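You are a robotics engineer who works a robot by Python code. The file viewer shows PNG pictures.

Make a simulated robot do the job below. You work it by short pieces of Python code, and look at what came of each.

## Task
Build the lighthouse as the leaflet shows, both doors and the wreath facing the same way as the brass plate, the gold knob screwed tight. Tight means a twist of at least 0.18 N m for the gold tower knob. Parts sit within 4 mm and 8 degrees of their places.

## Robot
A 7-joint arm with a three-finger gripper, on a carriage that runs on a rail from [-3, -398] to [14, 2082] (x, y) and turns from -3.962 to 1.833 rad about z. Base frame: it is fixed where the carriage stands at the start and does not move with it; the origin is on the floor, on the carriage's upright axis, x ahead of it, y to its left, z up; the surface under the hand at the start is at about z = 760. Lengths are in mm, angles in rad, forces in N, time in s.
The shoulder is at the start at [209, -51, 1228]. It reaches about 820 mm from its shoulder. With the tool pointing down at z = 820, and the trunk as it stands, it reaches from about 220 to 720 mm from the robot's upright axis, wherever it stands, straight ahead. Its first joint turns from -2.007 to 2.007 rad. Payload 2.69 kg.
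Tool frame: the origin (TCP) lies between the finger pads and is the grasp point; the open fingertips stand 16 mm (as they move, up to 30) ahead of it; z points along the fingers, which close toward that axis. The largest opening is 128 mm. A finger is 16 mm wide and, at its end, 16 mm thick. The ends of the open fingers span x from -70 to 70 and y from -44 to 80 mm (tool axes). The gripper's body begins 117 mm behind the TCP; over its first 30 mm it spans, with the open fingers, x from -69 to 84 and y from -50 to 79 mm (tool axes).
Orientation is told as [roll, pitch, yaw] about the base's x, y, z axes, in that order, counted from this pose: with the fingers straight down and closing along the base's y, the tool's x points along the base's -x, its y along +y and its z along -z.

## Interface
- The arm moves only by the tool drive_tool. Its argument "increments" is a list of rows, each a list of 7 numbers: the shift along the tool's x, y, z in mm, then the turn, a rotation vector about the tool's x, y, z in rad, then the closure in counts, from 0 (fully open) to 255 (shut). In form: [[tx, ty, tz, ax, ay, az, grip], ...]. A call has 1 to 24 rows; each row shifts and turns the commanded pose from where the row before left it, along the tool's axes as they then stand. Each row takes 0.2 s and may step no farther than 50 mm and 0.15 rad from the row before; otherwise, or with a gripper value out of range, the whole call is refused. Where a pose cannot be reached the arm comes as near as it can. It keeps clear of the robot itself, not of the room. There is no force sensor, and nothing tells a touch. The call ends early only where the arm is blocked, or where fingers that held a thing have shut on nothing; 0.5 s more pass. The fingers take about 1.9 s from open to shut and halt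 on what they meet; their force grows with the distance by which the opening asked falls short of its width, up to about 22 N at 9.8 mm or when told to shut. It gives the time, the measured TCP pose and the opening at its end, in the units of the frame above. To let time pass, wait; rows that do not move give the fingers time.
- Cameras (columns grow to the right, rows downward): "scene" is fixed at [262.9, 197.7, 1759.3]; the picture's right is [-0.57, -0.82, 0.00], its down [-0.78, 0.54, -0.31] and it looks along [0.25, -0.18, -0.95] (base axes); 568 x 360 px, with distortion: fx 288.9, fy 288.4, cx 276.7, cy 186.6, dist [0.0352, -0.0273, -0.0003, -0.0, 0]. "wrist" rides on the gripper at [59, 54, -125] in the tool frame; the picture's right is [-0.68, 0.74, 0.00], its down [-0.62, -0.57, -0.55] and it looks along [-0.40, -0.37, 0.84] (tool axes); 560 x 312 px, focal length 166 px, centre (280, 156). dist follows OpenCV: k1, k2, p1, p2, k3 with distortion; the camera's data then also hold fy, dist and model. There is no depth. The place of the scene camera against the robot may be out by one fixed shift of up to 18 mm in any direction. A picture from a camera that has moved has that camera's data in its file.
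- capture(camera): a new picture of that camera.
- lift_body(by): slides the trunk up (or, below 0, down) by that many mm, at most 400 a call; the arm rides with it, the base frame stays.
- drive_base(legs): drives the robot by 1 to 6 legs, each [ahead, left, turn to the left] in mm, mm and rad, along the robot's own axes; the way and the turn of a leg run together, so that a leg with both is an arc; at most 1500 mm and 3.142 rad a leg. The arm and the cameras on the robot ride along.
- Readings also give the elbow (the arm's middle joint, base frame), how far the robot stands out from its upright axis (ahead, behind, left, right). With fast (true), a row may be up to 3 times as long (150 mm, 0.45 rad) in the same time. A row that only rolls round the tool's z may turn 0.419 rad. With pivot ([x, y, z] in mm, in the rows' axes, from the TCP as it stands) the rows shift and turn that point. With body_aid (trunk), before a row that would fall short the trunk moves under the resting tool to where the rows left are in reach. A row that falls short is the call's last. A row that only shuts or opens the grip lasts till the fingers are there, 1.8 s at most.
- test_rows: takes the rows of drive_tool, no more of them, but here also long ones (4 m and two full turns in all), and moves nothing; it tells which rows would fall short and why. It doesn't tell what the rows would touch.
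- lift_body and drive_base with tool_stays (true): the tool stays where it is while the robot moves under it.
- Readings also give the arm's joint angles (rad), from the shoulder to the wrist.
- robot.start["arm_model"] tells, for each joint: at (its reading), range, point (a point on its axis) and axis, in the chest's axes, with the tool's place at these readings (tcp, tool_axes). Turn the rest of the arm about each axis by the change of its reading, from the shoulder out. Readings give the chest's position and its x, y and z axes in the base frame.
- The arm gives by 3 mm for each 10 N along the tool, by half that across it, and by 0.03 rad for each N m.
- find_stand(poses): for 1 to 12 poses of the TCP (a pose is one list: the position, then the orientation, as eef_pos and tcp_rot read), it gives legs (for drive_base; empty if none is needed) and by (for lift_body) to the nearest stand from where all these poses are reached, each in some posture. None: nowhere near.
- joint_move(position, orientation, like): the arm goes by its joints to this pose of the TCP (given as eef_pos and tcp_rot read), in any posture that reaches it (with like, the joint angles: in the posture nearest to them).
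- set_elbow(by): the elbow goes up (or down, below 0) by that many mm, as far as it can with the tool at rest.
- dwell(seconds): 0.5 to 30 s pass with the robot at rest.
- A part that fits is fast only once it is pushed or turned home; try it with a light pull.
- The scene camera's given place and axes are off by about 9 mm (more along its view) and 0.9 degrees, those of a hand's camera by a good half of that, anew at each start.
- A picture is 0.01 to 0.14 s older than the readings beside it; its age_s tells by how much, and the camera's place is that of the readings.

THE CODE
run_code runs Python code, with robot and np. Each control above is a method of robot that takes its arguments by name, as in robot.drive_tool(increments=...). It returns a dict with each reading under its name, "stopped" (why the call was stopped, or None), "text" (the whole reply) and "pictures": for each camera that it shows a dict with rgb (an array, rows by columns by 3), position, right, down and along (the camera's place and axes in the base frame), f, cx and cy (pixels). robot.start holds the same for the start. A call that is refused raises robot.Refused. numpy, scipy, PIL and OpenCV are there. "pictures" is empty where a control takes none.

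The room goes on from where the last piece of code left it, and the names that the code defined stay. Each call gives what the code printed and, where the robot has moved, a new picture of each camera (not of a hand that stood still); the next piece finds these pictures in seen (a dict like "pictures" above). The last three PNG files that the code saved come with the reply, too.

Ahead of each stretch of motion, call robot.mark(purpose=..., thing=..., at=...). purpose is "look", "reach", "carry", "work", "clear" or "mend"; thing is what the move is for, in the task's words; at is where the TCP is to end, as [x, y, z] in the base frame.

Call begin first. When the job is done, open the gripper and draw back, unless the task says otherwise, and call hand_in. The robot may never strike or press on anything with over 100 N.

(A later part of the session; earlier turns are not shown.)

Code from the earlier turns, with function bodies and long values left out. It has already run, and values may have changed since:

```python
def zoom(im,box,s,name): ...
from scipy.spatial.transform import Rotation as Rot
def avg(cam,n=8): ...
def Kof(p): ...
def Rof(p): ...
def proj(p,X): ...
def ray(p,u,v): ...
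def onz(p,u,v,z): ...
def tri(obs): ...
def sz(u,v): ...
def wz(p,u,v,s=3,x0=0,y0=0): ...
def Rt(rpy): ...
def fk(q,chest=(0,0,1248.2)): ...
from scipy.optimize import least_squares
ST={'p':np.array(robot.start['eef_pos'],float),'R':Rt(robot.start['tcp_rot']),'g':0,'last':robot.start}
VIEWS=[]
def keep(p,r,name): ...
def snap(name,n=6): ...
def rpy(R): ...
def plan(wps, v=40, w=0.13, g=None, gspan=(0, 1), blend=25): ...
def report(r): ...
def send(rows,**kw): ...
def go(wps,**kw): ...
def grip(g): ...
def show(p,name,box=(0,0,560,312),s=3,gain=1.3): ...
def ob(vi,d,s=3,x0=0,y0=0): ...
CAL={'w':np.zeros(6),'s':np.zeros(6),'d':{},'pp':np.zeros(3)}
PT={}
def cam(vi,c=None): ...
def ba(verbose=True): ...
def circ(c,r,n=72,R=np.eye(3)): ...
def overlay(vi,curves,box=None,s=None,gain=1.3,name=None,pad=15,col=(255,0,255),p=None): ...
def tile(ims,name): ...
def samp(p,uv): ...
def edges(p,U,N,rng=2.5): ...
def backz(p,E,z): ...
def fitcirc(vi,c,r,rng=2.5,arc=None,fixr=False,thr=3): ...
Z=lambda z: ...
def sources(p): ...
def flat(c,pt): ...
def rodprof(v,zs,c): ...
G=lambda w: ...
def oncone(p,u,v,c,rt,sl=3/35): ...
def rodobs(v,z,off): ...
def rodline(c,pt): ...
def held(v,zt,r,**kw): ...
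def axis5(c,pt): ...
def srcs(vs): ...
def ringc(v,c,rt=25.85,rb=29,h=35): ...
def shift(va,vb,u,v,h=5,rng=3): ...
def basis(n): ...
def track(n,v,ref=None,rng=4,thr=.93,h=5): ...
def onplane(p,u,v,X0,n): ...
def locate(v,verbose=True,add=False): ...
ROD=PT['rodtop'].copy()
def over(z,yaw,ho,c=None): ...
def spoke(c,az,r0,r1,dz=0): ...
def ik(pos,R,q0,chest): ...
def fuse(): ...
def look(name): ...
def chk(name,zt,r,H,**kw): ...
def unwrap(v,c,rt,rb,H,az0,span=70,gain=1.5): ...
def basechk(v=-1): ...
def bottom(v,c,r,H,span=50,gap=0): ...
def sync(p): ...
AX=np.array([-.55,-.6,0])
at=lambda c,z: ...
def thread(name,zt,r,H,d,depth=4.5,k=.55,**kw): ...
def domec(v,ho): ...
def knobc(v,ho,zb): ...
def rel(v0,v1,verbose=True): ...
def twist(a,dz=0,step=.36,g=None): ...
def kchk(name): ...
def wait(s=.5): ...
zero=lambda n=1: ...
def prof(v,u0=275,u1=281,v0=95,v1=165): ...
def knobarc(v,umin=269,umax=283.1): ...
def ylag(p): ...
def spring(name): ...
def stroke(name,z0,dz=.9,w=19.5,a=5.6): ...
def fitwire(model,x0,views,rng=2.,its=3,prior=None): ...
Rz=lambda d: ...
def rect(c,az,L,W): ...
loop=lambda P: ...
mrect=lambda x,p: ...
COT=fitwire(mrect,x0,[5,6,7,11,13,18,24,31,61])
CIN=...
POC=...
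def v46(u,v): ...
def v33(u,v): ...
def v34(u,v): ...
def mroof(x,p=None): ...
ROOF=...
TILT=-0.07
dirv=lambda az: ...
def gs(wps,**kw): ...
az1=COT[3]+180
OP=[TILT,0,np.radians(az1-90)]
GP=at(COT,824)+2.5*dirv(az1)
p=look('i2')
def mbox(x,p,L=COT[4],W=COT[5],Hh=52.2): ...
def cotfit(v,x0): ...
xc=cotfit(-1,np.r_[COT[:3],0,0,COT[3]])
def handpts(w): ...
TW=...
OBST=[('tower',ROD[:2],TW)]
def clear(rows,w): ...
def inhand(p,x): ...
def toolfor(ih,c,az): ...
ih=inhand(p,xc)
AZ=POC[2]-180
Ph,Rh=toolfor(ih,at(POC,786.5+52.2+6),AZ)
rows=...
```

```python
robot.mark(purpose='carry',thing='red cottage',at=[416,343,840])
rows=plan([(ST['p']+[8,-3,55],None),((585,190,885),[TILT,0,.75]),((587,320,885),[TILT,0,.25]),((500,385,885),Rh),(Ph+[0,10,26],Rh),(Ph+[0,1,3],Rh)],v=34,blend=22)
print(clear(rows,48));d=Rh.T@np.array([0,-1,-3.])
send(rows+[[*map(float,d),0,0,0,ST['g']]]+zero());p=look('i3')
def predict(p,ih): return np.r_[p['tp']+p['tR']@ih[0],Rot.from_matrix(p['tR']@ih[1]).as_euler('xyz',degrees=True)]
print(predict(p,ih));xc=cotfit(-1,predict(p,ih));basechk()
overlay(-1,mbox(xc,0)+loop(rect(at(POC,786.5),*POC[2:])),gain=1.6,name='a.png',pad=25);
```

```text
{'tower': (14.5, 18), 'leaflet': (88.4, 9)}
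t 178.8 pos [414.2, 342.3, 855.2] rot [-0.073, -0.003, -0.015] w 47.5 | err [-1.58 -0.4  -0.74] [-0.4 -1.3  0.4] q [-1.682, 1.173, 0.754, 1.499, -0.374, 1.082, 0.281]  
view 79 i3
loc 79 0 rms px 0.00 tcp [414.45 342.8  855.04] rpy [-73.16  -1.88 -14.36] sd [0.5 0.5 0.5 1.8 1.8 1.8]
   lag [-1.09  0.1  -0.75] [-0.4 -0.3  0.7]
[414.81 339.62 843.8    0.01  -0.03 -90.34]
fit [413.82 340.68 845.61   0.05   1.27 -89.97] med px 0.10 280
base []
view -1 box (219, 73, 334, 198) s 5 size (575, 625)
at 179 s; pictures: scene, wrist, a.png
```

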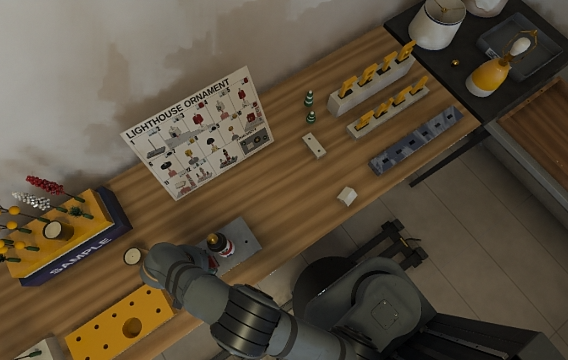

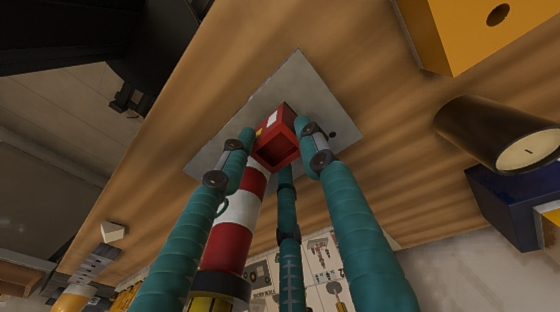

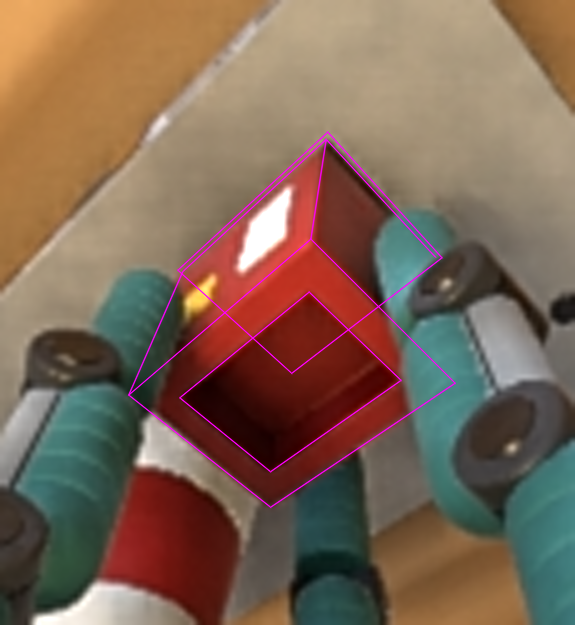

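```python
BAS=fitwire(lambda x,p:loop(rect([x[0],x[1],786.5],*x[2:5])),[431.5,289.5,89.6,240,130],[7,10,18,24,25,31,32,37,43,53,61,77])
def baseloc(v,extra=('hL','hR','o1','o2')):
    v%=len(VIEWS);p=cam(v);D=[]
    for a,b in loop(rect(at(BAS,786.5),*BAS[2:])):
        X=a+np.linspace(.02,.98,80)[:,None]*(b-a);X=X[(X-p['position'])@p['along']>30]
        if len(X)<3: continue
        U=proj(p,X);d=U[-1]-U[0];n=np.array([d[1],-d[0]])/np.linalg.norm(d);E,g=edges(p,U,np.tile(n,(len(U),1)),2.5)
        sg=np.sign((proj(p,at(BAS,786.5))-U[0])@n);I=samp(p,U+3*sg*n);O=samp(p,U-3*sg*n)
        ok=(g>5)&(I[:,0]>I[:,1])&(I[:,0]<1.3*I[:,1])&(O[:,0]>O[:,1]*.95)
        if ok.sum()>3: D.append((X[0],X[-1],E[ok]))
    Hs=[]
    for n in extra:
        u=proj(p,PT[n])
        if 10<u[0]<550 and 10<u[1]<300 and (PT[n]-p['position'])@p['along']>30:
            try:
                c=fitcirc(v,PT[n],4.7 if n[0]=='h' else 5.5)
                if c[2]<.25 and np.linalg.norm(c[0]-PT[n])<3: Hs.append((n,proj(p,c[0])))
            except Exception: pass
    def res(d):
        q=cam(v,dict(CAL,d={v:d}));r=[]
        for a,b,E in D:
            ua,ub=proj(q,[a,b]);n=np.array([ub[1]-ua[1],ua[0]-ub[0]]);e=(E-ua)@n/np.linalg.norm(n)/.25;r.append(np.sign(e)*np.sqrt(np.log1p(e*e))*.4)
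        return np.concatenate([d/[.5,.5,.5,1.8,1.8,1.8]]+r+[(proj(q,PT[n])-u)/.4 for n,u in Hs])
    s=least_squares(res,np.zeros(6));CAL['d'][v]=s.x;p=cam(v);print('baseloc',[len(d[2]) for d in D],[h[0] for h in Hs],p['tp'],rpy(p['tR'])*1000);return p
p=baseloc(-1);xp=predict(p,ih);print(xp,POC)
for u in ((281,131.5),(284.5,102),(273,167),(272,118),(297,149)): print(shift(78,79,*u,3))
overlay(-1,mbox(xp,0)+loop(rect(at(BAS,786.5),*BAS[2:])),gain=1.6,name='a.png',box=(200,40,370,190),s=7);
```

```text
fit [431.74 289.47  89.63 239.96 129.87] med px 0.20 3920
baseloc [29, 80, 80, 40] ['hL', 'o2'] [413.37 344.03 854.97] [-73.26  -0.45 -10.53]
[413.73 340.85 843.74  -0.07  -0.04 -90.13] [416.14 339.52  89.6   51.82  41.9 ]
(array([-0.2 , -0.24]), np.float32(0.982))
(array([ 1.68, -1.23]), np.float32(0.914))
(array([-0.17, -0.07]), np.float32(0.986))
(array([-0.14,  0.11]), np.float32(0.946))
(array([-1.01,  0.21]), np.float32(0.779))
view -1 box (200, 40, 370, 190) s 7 size (1190, 1050)
at 179 s; pictures: a.png
```

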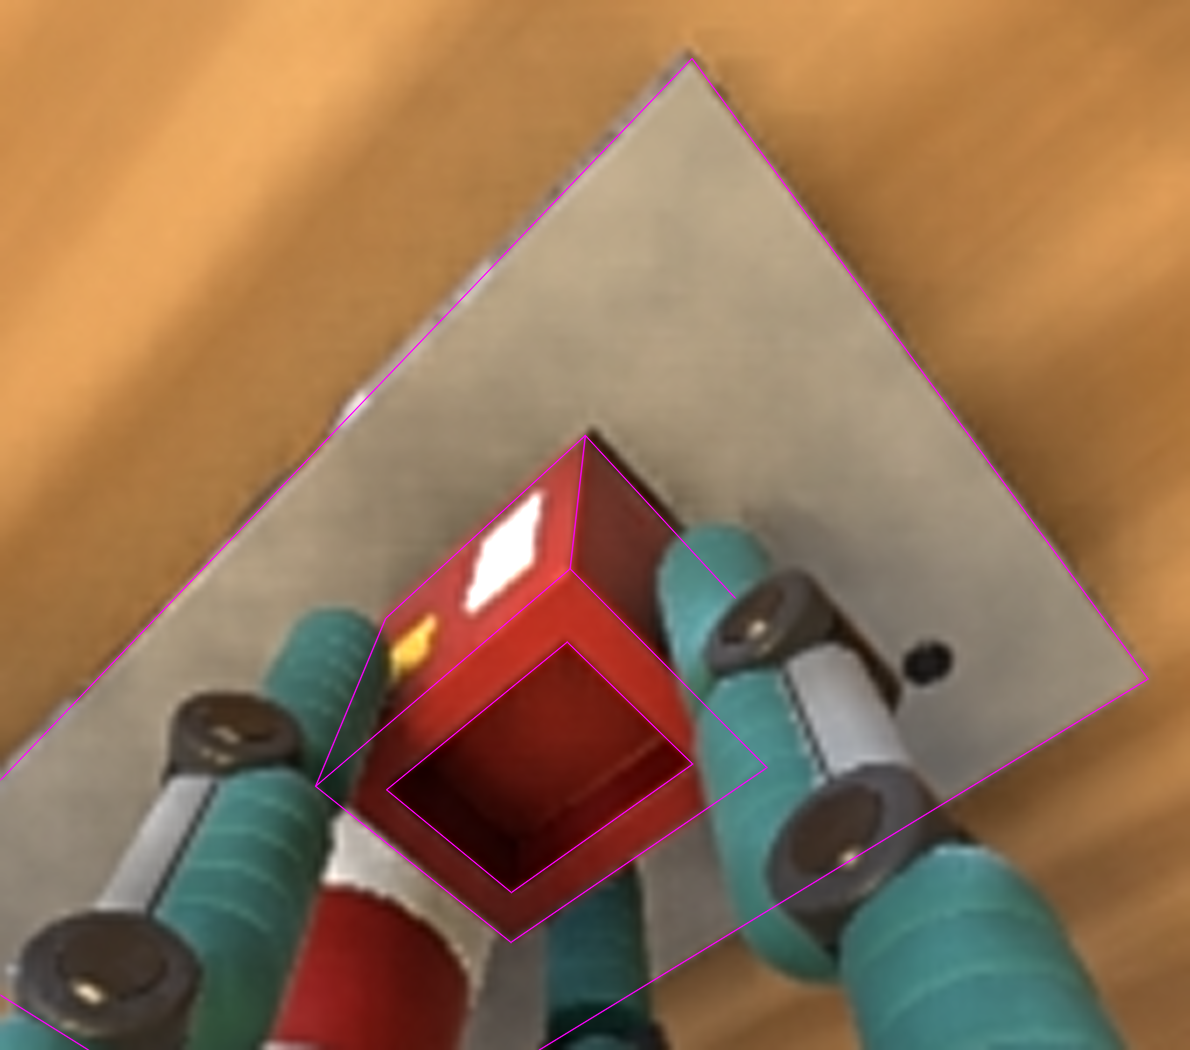

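```python
gs([(ST['p']+[1.7,-.85,-2],None),(ST['p']+[1.7,-.85,-8.5],None)],v=4,blend=1);snap('i4');fuse();p=baseloc(-1);xp=predict(p,ih);print(xp,p['tp']-ST['p'])
for u in ((281,131.5),(273,167),(272,118)): print(shift(79,-1,*u,3))
overlay(-1,mbox(xp,0)[:8]+loop(rect(at(POC,786.5),*POC[2:])),gain=1.6,name='a.png',pad=20);
```

```text
t 180.0 pos [415.7, 340.7, 847.1] rot [-0.074, -0.003, -0.013] w 47.5 | err [-1.54 -1.14 -0.19] [-1.2 -1.4  2. ] q [-1.681, 1.176, 0.773, 1.499, -0.367, 1.058, 0.284]  
view 80 i4
baseloc [32, 80, 80, 35] ['hL'] [416.32 342.48 846.53] [-73.43  -1.65 -11.03]
[416.7  339.3  835.29  -0.    -0.05 -90.15] [-0.92  0.64 -0.76]
(array([-0.01, -0.01]), np.float32(0.999))
(array([0.  , 0.02]), np.float32(0.998))
(array([0.02, 0.04]), np.float32(0.996))
view -1 box (224, 79, 329, 194) s 6 size (630, 690)
at 180 s; pictures: scene, wrist, a.png
```

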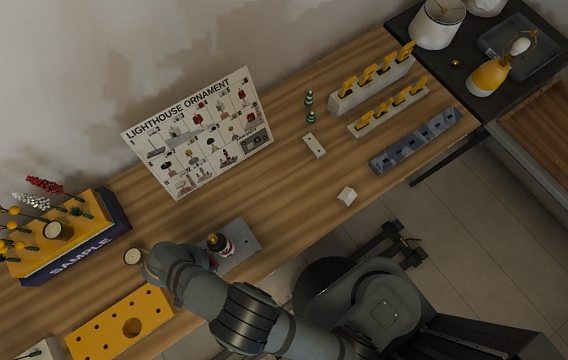

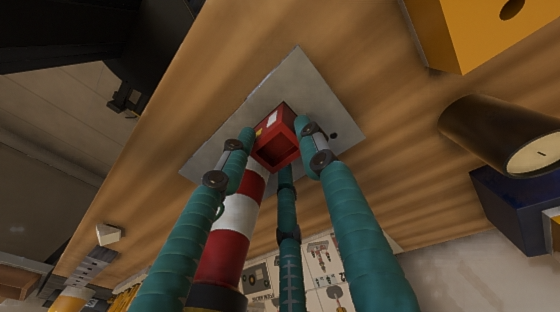

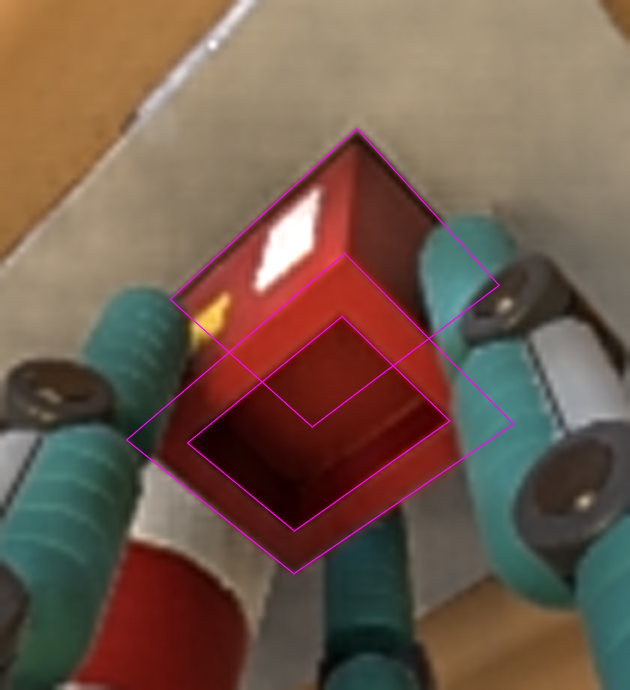

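```python
robot.mark(purpose='work',thing='red cottage',at=[416,343,839])
gs([(ST['p']+[-.4,.2,-10.5],None)],v=5);snap('i5');fuse();p=baseloc(-1);xp=predict(p,ih);print(xp,p['tp']-ST['p'])
for u in ((281,131.5),(273,167),(272,118)): print(shift(79,-1,*u,3))
overlay(-1,mbox(xp,0)[:8],gain=1.6,name='a.png',pad=25);
```

```text
t 181.1 pos [417.8, 342.4, 837.3] rot [-0.074, -0.003, -0.013] w 47.5 | err [0.96 0.36 0.51] [-1.2 -1.4  2. ] q [-1.682, 1.176, 0.798, 1.499, -0.36, 1.031, 0.297]  
view 81 i5
baseloc [35, 80, 80, 30] ['hL', 'hR'] [416.91 343.9  836.68] [-73.53  -0.72 -11.25]
[417.27 340.72 825.45  -0.05  -0.05 -90.17] [ 0.07  1.86 -0.1 ]
(array([ 0.01, -0.02]), np.float32(0.999))
(array([0.03, 0.02]), np.float32(0.997))
(array([0.1, 0.2]), np.float32(0.934))
view -1 box (219, 95, 334, 199) s 6 size (690, 624)
at 181 s; pictures: scene, wrist, a.png
```

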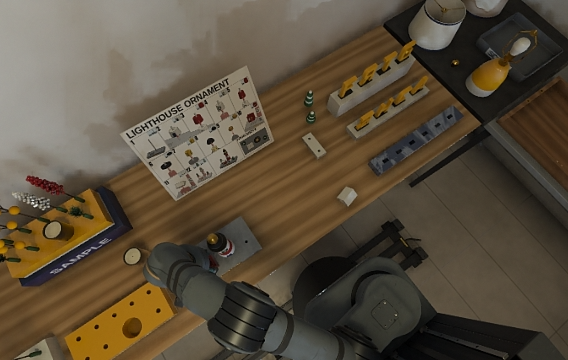

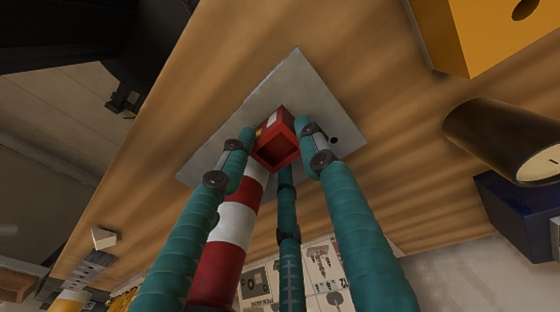

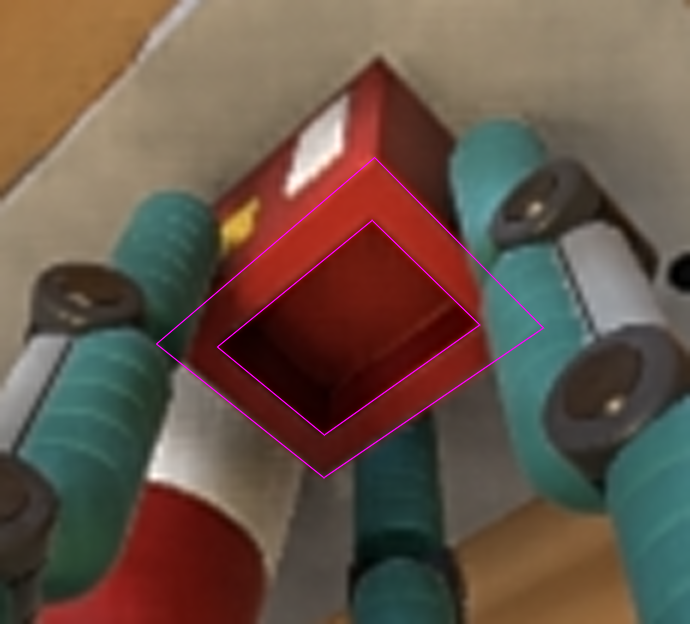

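```python
gs([(ST['p']+[-.4,-.4,-3.2],None)],v=4);snap('i6');fuse();p=baseloc(-1);xp=predict(p,ih);print(xp,p['tp']-ST['p'])
for u in ((281,131.5),(273,167),(272,118)): print(shift(79,-1,*u,3))
overlay(-1,mbox(xp,0)[:8],gain=1.6,name='a.png',pad=25);
```

```text
t 182.0 pos [418.0, 342.2, 836.9] rot [-0.074, -0.002, -0.013] w 47.5 | err [1.56 0.56 3.31] [-1.2 -0.4  2. ] q [-1.681, 1.175, 0.799, 1.497, -0.36, 1.031, 0.297]  
view 82 i6
baseloc [28, 80, 78, 30] ['hL', 'hR'] [417.05 343.74 836.21] [-73.66  -0.3  -11.73]
[417.4  340.55 824.97  -0.08  -0.06 -90.19] [0.61 2.1  2.62]
(array([-0.09,  0.22]), np.float32(0.997))
(array([-0.03,  0.27]), np.float32(0.986))
(array([0.05, 0.33]), np.float32(0.936))
view -1 box (219, 95, 334, 199) s 6 size (690, 624)
at 182 s; pictures: scene, wrist, a.png
```

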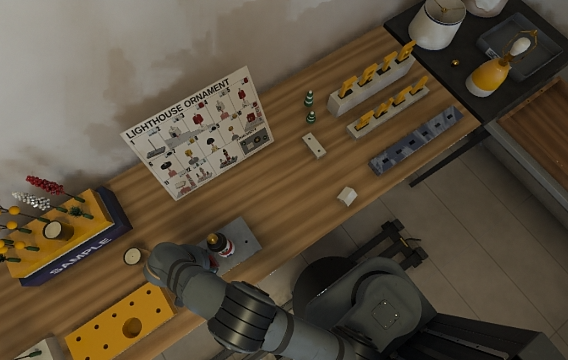

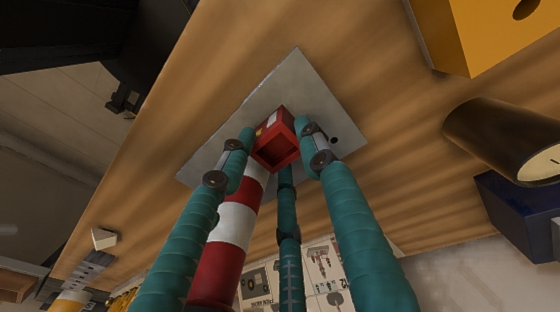

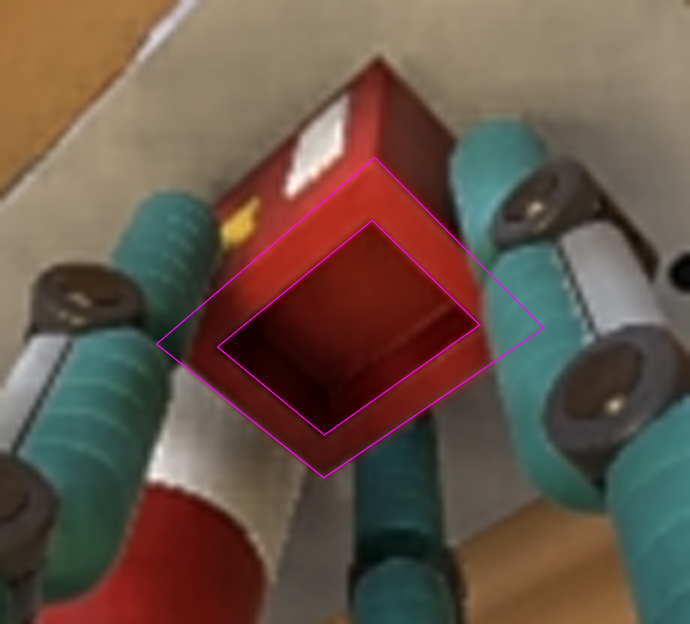

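```python
robot.mark(purpose='clear',thing='red cottage',at=[410,355,885])
rows=plan([(ST['p']+[0,.6,3],None)],g=G(60));send(rows+[[0,0,0,0,0,0,G(60)]]);snap('i7');fuse();p=baseloc(-1);sync(p)
CP=fitwire(lambda x,p:loop(rect(x[:3],x[3],*COT[4:]))+loop(rect(x[:3],x[3],*CIN[2:])),[417,340,826,-90.2],[-1],prior=np.array([.01,.01,.3,.01]))
az1=ROOF[3];OR_=[TILT,0,np.radians(az1-90)];GR=at(ROOF,792.8)-1.0*dirv(az1)-Rt(OR_)@AX
rows=plan([(ST['p']+[-1,5,42],None),((335,365,890),[TILT,0,0]),((305,265,890),[TILT,0,0]),((335,150,890),[TILT,0,.05]),((360,0,890),[TILT,0,.15]),(GR+Z(80),OR_),(GR+Z(42),OR_)],v=38,blend=16,g=G(80),gspan=(.5,.9))
print(len(rows),clear(rows,60),robot.test_rows(increments=rows+[[0,-3,42,0,0,0,90]])['text'])
```

```text
t 182.7 pos [417.8, 342.1, 836.9] rot [-0.074, -0.002, -0.013] w 60.4 | err [ 1.36 -0.14  0.31] [-1.2 -0.4  2. ] q [-1.681, 1.176, 0.798, 1.501, -0.36, 1.03, 0.297]  
view 83 i7
baseloc [20, 80, 72, 32] [] [416.99 343.76 836.12] [-72.47  -0.28 -11.22]
   lag [ 0.54  1.31 -0.41] [0.3 1.2 3.5]
fit [417.16 340.51 825.57 -90.53] med px 0.10 254
21 {'tower': (13.5, 0), 'leaflet': (222.2, 0)} every row is in reach
at 183 s; pictures: scene, wrist
```

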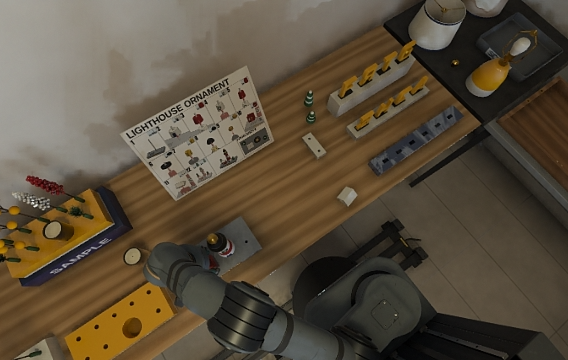

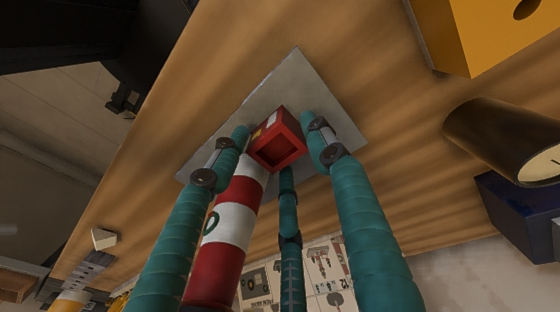

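```python
robot.mark(purpose='reach',thing='cottage roof',at=GR.round().tolist())
send(rows+[[0,0,0,0,0,0,G(80)]]);p=look('j1')
xr=fitwire(lambda x,p:mroof(np.r_[x[0],x[1],ROOF[2],x[2],ROOF[4:]]),[ROOF[0],ROOF[1],ROOF[3]],[-1],rng=3)
overlay(-1,mroof(np.r_[xr[0],xr[1],ROOF[2],xr[2],ROOF[4:]]),gain=1.5,name='a.png',pad=35);
```

```text
t 187.4 pos [341.4, -177.7, 836.7] rot [-0.073, -0.004, 0.254] w 80.1 | err [-1.64  1.73  1.94] [-1.9 -4.6  2.1] q [-0.81, 1.833, 0.524, 2.096, -0.175, 0.527, -1.374]  
view 84 j1
loc 84 2 rms px 0.14 tcp [ 341.27 -178.63  835.55] rpy [-70.98  -1.54 252.58] sd [0.46 0.37 0.4  1.78 1.47 1.5 ]
   lag [-1.38  0.67  0.62] [-0.3 -1.7  1.2]
fit [ 343.18 -178.16  104.4 ] med px 0.20 184
view -1 box (216, 60, 347, 186) s 5 size (655, 630)
at 187 s; pictures: scene, wrist, a.png
```

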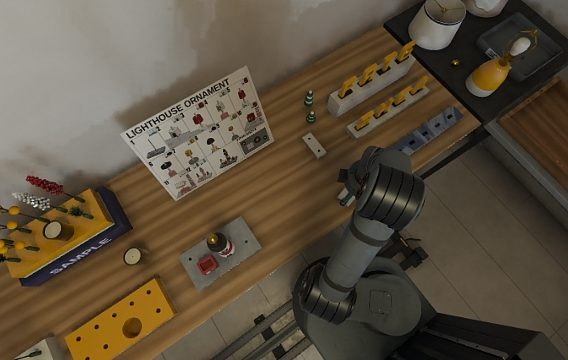

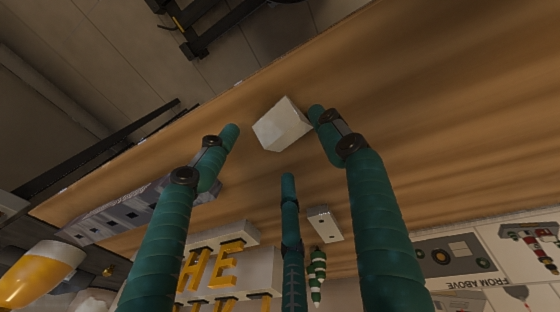

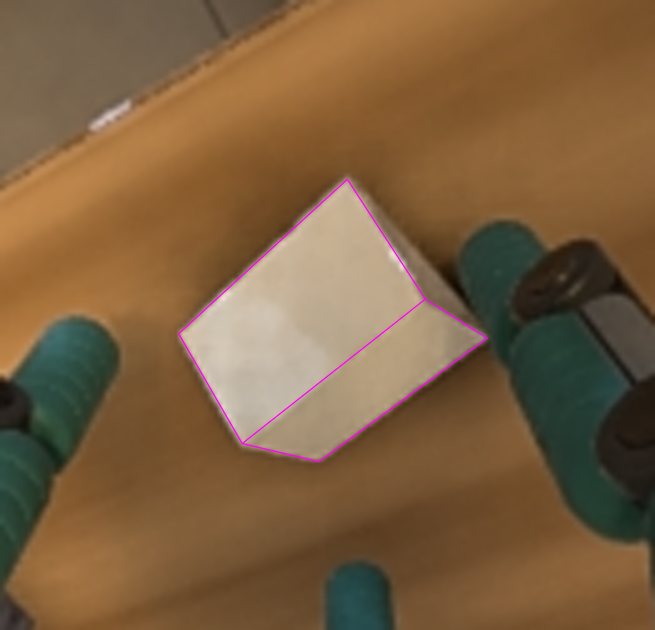

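```python
go([(GR+[.3,.2,0],OR_)],v=22,g=G(75));grip(G(54.5));p=look('j2')
def mr6(x,p=None):
    R=Rot.from_euler('xyz',x[3:6],degrees=True).as_matrix();S=mroof(np.r_[0,0,0,0,ROOF[4:]]);P=rect([0,0,-4],0,*ROOF[4:6]);S.append((P[2],P[3]))
    return [(x[:3]+R@a,x[:3]+R@b) for a,b in S]
def rooffit(v,x0,pr=(.01,.01,1,.3,.3,.01)): return fitwire(mr6,x0,[v],rng=3,its=4,prior=np.array(pr))
xc=rooffit(-1,np.r_[xr[:2],ROOF[2],0,0,xr[2]]);overlay(-1,mr6(xc),gain=1.6,name='a.png',pad=25);
```

```text
t 188.6 pos [342.4, -179.6, 793.8] rot [-0.071, -0.003, 0.254] w 76.2 | err [-0.94 -0.37  1.04] [-0.2 -3.2  2.1] q [-0.822, 1.841, 0.653, 2.096, -0.154, 0.377, -1.312]  
t 189.3 pos [342.4, -179.6, 793.8] rot [-0.071, -0.003, 0.254] w 59.3 | err [-0.94 -0.37  1.04] [-0.2 -3.2  2.1] q [-0.822, 1.841, 0.653, 2.096, -0.154, 0.377, -1.312]  
view 85 j2
loc 85 3 rms px 0.10 tcp [ 342.49 -179.65  793.42] rpy [-70.22  -0.63 253.72] sd [0.47 0.36 0.37 1.79 1.41 1.4 ]
   lag [-0.73 -0.34  0.52] [ 0.1 -0.7  1.8]
fit [ 342.06 -178.29  776.29    0.97   -0.68  104.22] med px 0.19 230
view -1 box (217, 81, 342, 196) s 5 size (625, 575)
at 189 s; pictures: scene, wrist, a.png
```

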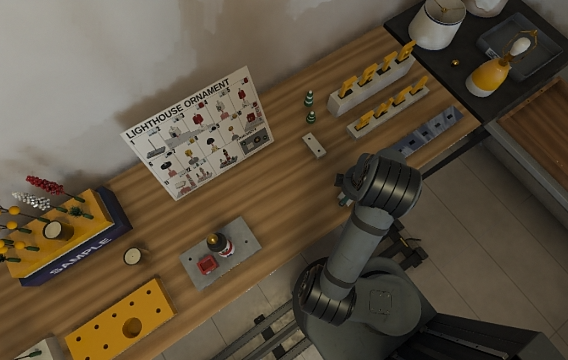

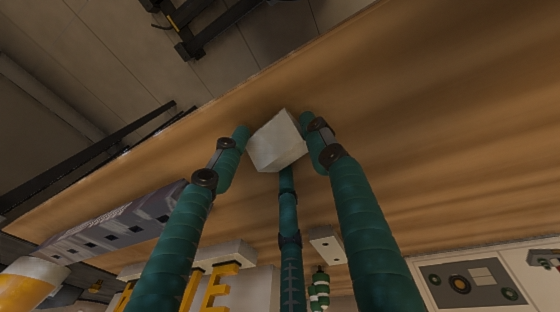

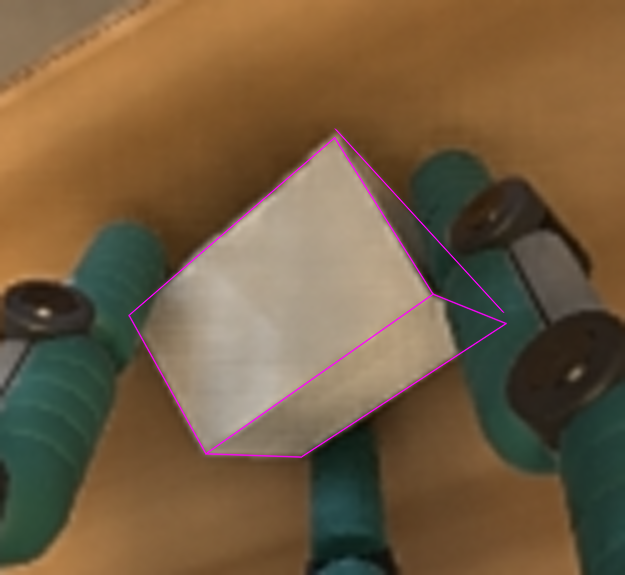

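```python
xc=rooffit(-1,np.r_[xr[:2],ROOF[2],0,0,xr[2]],pr=(.01,.01,.01,.01,.01,.01));print('free')
x3=fitwire(lambda x,p:mr6(np.r_[x[0],x[1],ROOF[2]+.4,0,0,x[2]]),xr,[-1],rng=3);xc=np.r_[x3[:2],ROOF[2]+.4,0,0,x3[2]];ih=inhand(p,xc);VR=len(VIEWS)-1
robot.mark(purpose='carry',thing='cottage roof',at=[417,340,848])
gs([(ST['p']+[1,3,60],None),((350,60,905),[TILT,0,.1])],v=32,blend=20);p=look('j3')
xp=predict(p,ih);print(xp);rooffit(-1,xp,pr=(.01,.01,.01,.01,.01,.01))
tile([overlay(VR,mr6(xc),gain=1.6,pad=15),overlay(-1,mr6(xp),gain=1.3,pad=15)],'a.png')
```

```text
fit [ 342.02 -178.26  776.36    1.03   -0.75  104.22] med px 0.19 228
free
fit [ 342.7  -178.79  104.06] med px 0.20 220
t 192.1 pos [347.2, 61.2, 904.6] rot [-0.075, 0.0, 0.101] w 59.3 | err [-2.8  1.2 -0.4] [-5.  -0.5  1. ] q [-1.243, 1.518, 0.141, 2.347, -0.311, 0.733, -0.469]  
view 86 j3
loc 86 6 rms px 0.23 tcp [347.1   61.07 904.89] rpy [-74.75   0.94 102.16] sd [0.31 0.32 0.38 1.15 1.08 0.91]
   lag [-2.51  0.92 -0.12] [-4.3  0.5  2.1]
[347.42  61.8  886.42   0.09   0.26  95.38]
fit [345.87  63.23 889.33   1.44  -1.18  95.91] med px 0.13 230
view 85 box (227, 91, 332, 187) s 6 size (630, 576)
view -1 box (227, 91, 332, 187) s 6 size (630, 576)
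at 192 s; pictures: scene, wrist, a.png
```

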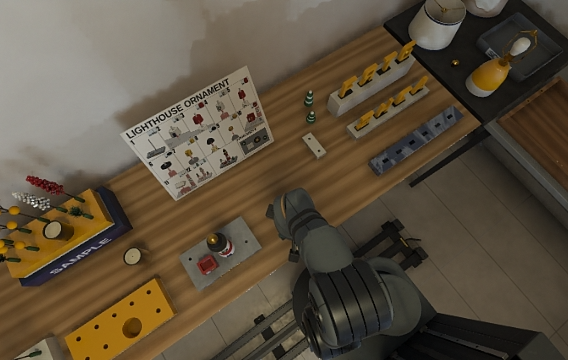

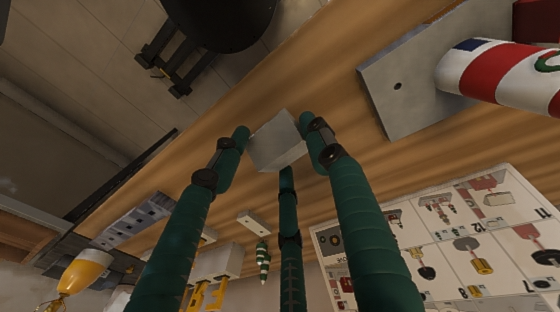

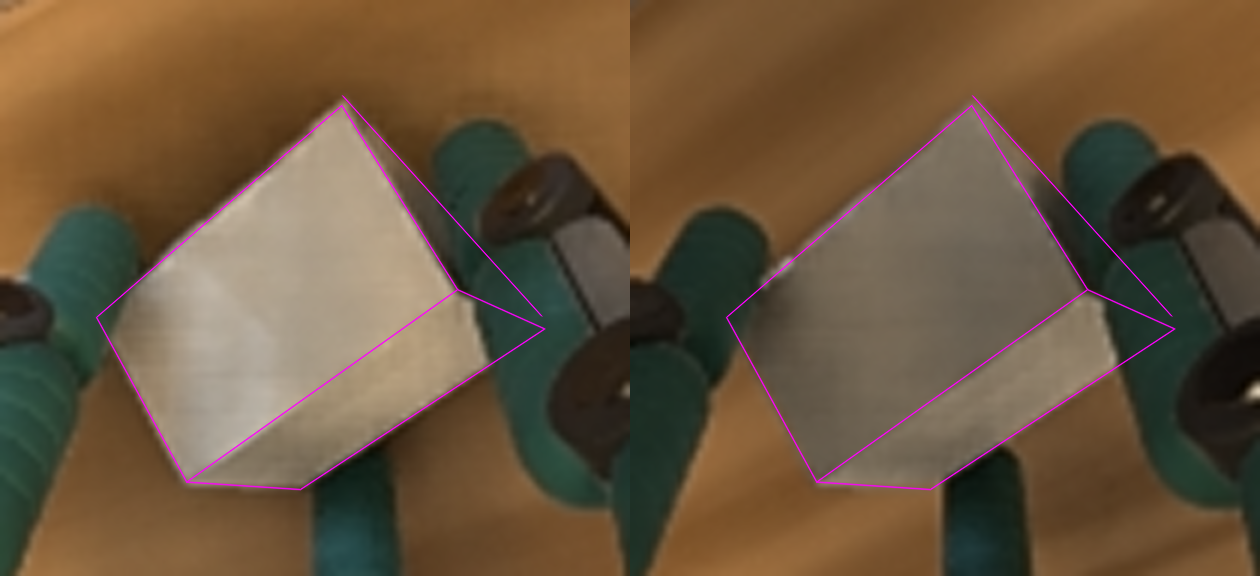

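```python
print(ih[0]);ih[0][0]=(ih[0][0]+AX[0])/2
TC=np.array([417.0,340.35,825.8]);Ph,Rh=toolfor(ih,TC+Z(14.6+5),89.5);print(Ph,rpy(Rh))
rows=plan([((335,150,905),[TILT,0,.04]),((308,265,905),Rh),((338,362,905),Rh),(Ph+[-3,8,26],Rh),(Ph+[.6,.4,3],Rh)],v=32,blend=16)
cl=clear(rows,60);t=robot.test_rows(increments=rows)['text'];print(cl,t)
if cl['tower'][0]>9 and 'every row' in t:
    d=Rh.T@np.array([0,-1,-3.]);send(rows+[[*map(float,d),0,0,0,ST['g']]]+zero());snap('j4');fuse();p=baseloc(-1);sync(p);xp=predict(p,ih);print(xp,xp[:3]-TC-Z(14.6))
    overlay(-1,mr6(xp)+loop(rect(at(BAS,786.5),*BAS[2:]))+loop(rect(TC,89.5,*COT[4:])),gain=1.4,name='a.png',box=(200,40,370,190),s=7)
```

```text
[-0.41  2.07 18.36]
[416.51 339.57 863.86] [-0.07 -0.   -0.  ]
{'tower': (12.5, 14), 'leaflet': (228.6, 14)} every row is in reach
t 195.7 pos [416.3, 338.7, 862.5] rot [-0.064, -0.002, -0.004] w 58.8 | err [-0.81 -0.27 -1.36] [ 6.2 -1.4 -3.6] q [-1.442, 0.902, 0.635, 1.702, -0.337, 0.977, 0.333]  
view 87 j4
baseloc [36, 80, 80, 40] ['hL', 'hR'] [416.4  339.41 863.17] [-65.64  -1.6    0.42]
   lag [-0.57  0.37 -0.66] [ 4.3 -0.9  0.6]
[416.91 340.27 844.72  -0.05  -0.26  89.55] [-0.09 -0.08  4.32]
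view -1 box (200, 40, 370, 190) s 7 size (1190, 1050)
at 196 s; pictures: scene, wrist, a.png
```

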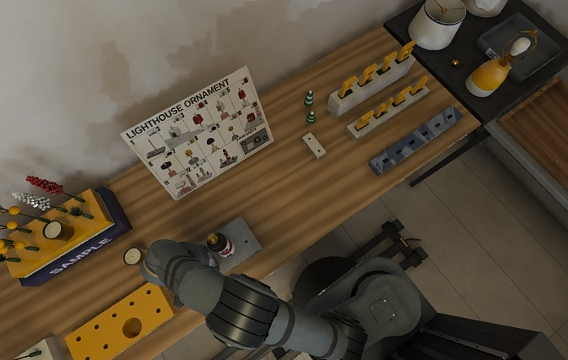

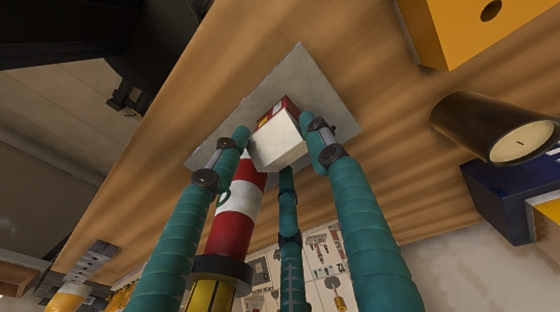

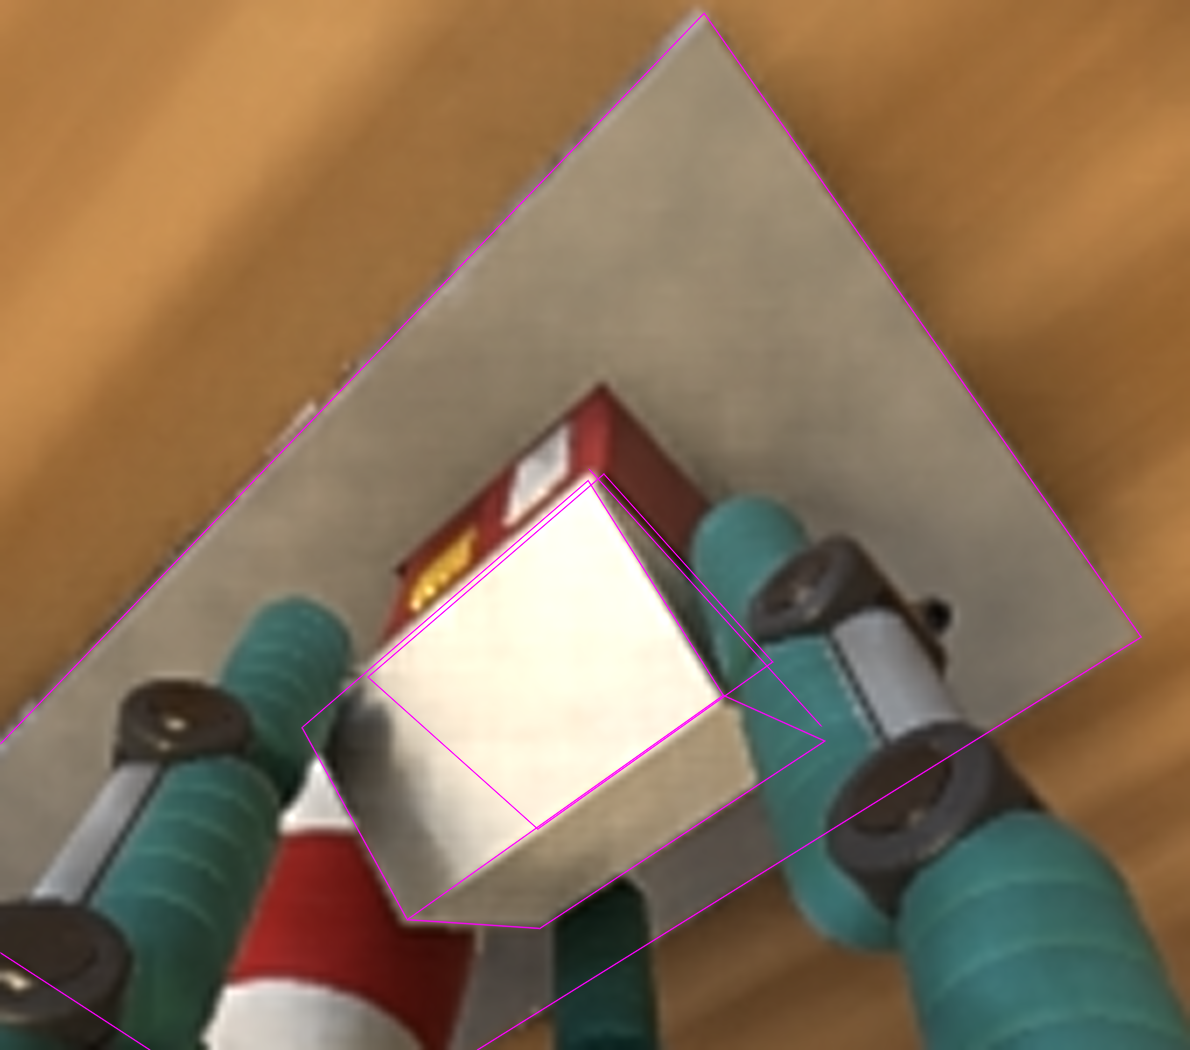

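```python
gs([(ST['p']+[-.3,0,-8],None)],v=4);snap('j5');fuse();p=baseloc(-1);xp=predict(p,ih);print(xp,xp[:3]-TC-Z(14.6),'lag',p['tp']-ST['p'])
overlay(-1,mr6(xp),gain=1.1,name='a.png',pad=25);
```

```text
t 196.8 pos [417.5, 336.5, 855.3] rot [-0.065, -0.002, -0.004] w 58.8 | err [ 0.83 -2.54 -0.54] [ 4.9 -1.3 -3.8] q [-1.442, 0.904, 0.653, 1.705, -0.332, 0.955, 0.34]  
view 88 j5
baseloc [33, 80, 48, 42] ['hL'] [416.51 339.08 855.53] [-65.53   0.69   0.53]
[416.97 339.95 837.07   0.08  -0.27  89.55] [-0.03 -0.4  -3.33] lag [-0.16  0.04 -0.31]
view -1 box (217, 81, 342, 197) s 5 size (625, 580)
at 197 s; pictures: scene, wrist, a.png
```

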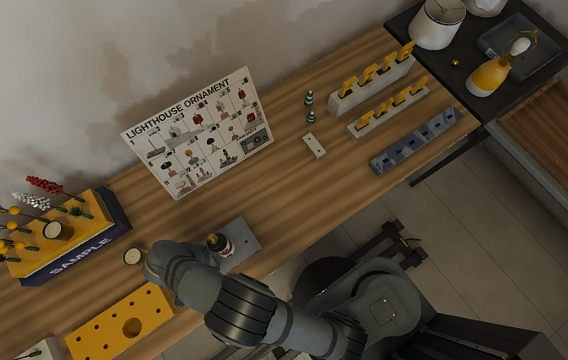

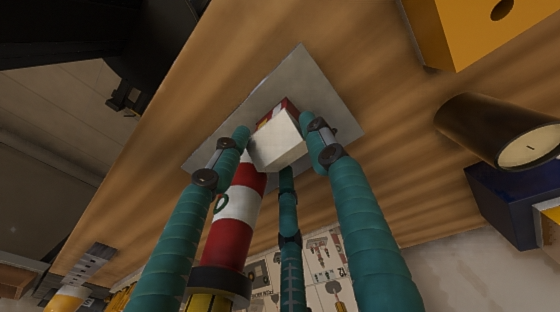

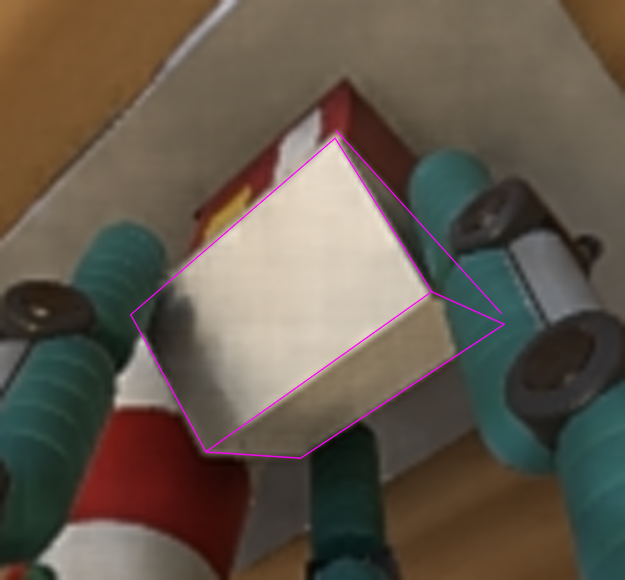

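```python
robot.mark(purpose='work',thing='cottage roof',at=[417,339,847])
gs([(ST['p']+[0,.1,-10.5],None)],v=5);snap('j6');fuse();p=baseloc(-1);xp=predict(p,ih);print(xp,xp[:3]-TC-Z(14.6),'lag',p['tp']-ST['p'])
overlay(-1,mr6(xp),gain=1.1,name='a.png',pad=25);
```

```text
t 197.9 pos [416.6, 337.5, 850.9] rot [-0.068, -0.005, 0.0] w 58.8 | err [-0.07 -1.64  5.56] [ 1.9 -4.3  0.2] q [-1.487, 0.955, 0.681, 1.677, -0.335, 0.951, 0.339]  
view 89 j6
baseloc [27, 80, 80, 42] [] [416.74 339.9  849.35] [-67.08  -3.4    1.48]
[417.28 340.73 830.9   -0.16  -0.18  89.61] [ 0.28  0.38 -9.5 ] lag [0.07 0.76 4.02]
view -1 box (217, 81, 342, 197) s 5 size (625, 580)
at 198 s; pictures: scene, wrist, a.png
```

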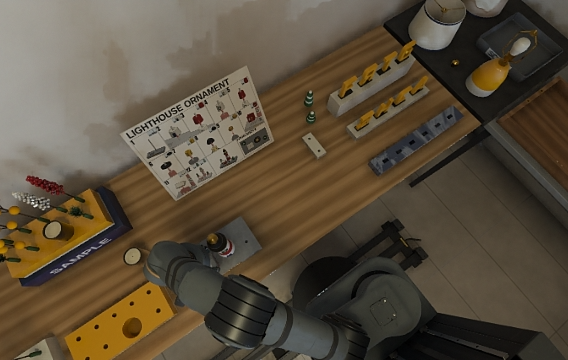

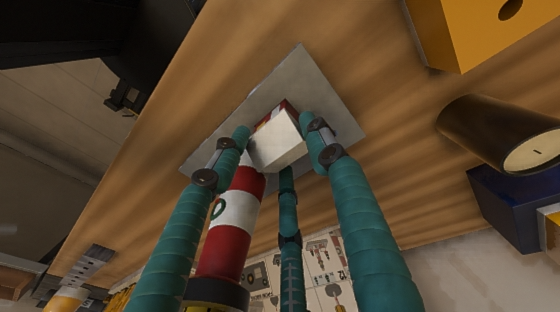

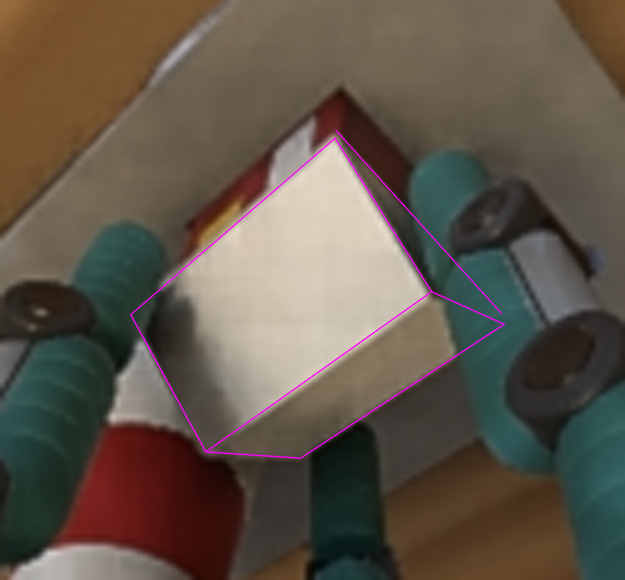

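```python
robot.mark(purpose='clear',thing='cottage roof',at=[420,350,900])
rows=plan([(ST['p']+[0,.3,4.8],None)],g=G(70));send(rows+[[0,0,0,0,0,0,G(70)]]);snap('j7');fuse();p=baseloc(-1);sync(p);VRF=len(VIEWS)-1
print(PT['treeT'],PT['treeS'])
def side(v,c,z0=755,z1=870,hw=22,st=.16,gain=1.6):
    p=cam(v);n=np.r_[c[:2]-p['position'][:2],0];el=np.degrees(np.arctan2(p['position'][2]-800,np.linalg.norm(n)));n/=np.linalg.norm(n);e=np.array([-n[1],n[0],0]);t=np.arange(-hw,hw+.01,st);zs=np.arange(z1,z0,-st)
    X=np.r_[c[:2],0]+t[None,:,None]*e+zs[:,None,None]*np.array([0,0,1.]);im=np.clip(samp(p,proj(p,X))*gain,0,255).astype(np.uint8);im[::4,len(t)//2]=(255,0,255)
    for z in range(760,int(z1),10): im[int((z1-z)/st),:(30 if z%50==0 else 12)]=(255,0,255)
    print(v,'elev %.0f'%el,e[:2]);return im
tile([side(v,PT['treeT']) for v in (2,6,20,18,31,3)],'a.png')
tile([side(v,PT['treeS']) for v in (2,6,20,18,40,85)],'b.png')
```

```text
t 198.7 pos [417.5, 339.0, 852.4] rot [-0.076, -0.002, 0.002] w 69.9 | err [ 0.83 -0.44  2.26] [-6.1 -1.3  2.2] q [-1.48, 0.944, 0.677, 1.67, -0.346, 0.97, 0.337]  
view 90 j7
baseloc [34, 80, 80, 41] [] [416.75 339.71 851.16] [-73.94  -0.34   1.86]
   lag [0.1  0.23 0.93] [-3.8  0.3  1.8]
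[ 726.18 -292.5   858.9 ] [ 661.26 -255.11  834.75]
2 elev 45 [0.56 0.83]
6 elev 37 [0.81 0.59]
20 elev 30 [0.78 0.62]
18 elev 18 [0.83 0.56]
31 elev 22 [0.83 0.56]
3 elev 31 [0.76 0.64]
2 elev 53 [0.58 0.82]
6 elev 41 [0.85 0.53]
20 elev 37 [0.85 0.52]
18 elev 20 [0.86 0.51]
40 elev 18 [0.09 1.  ]
85 elev 16 [0.3  0.95]
at 199 s; pictures: scene, wrist, a.png, b.png
```

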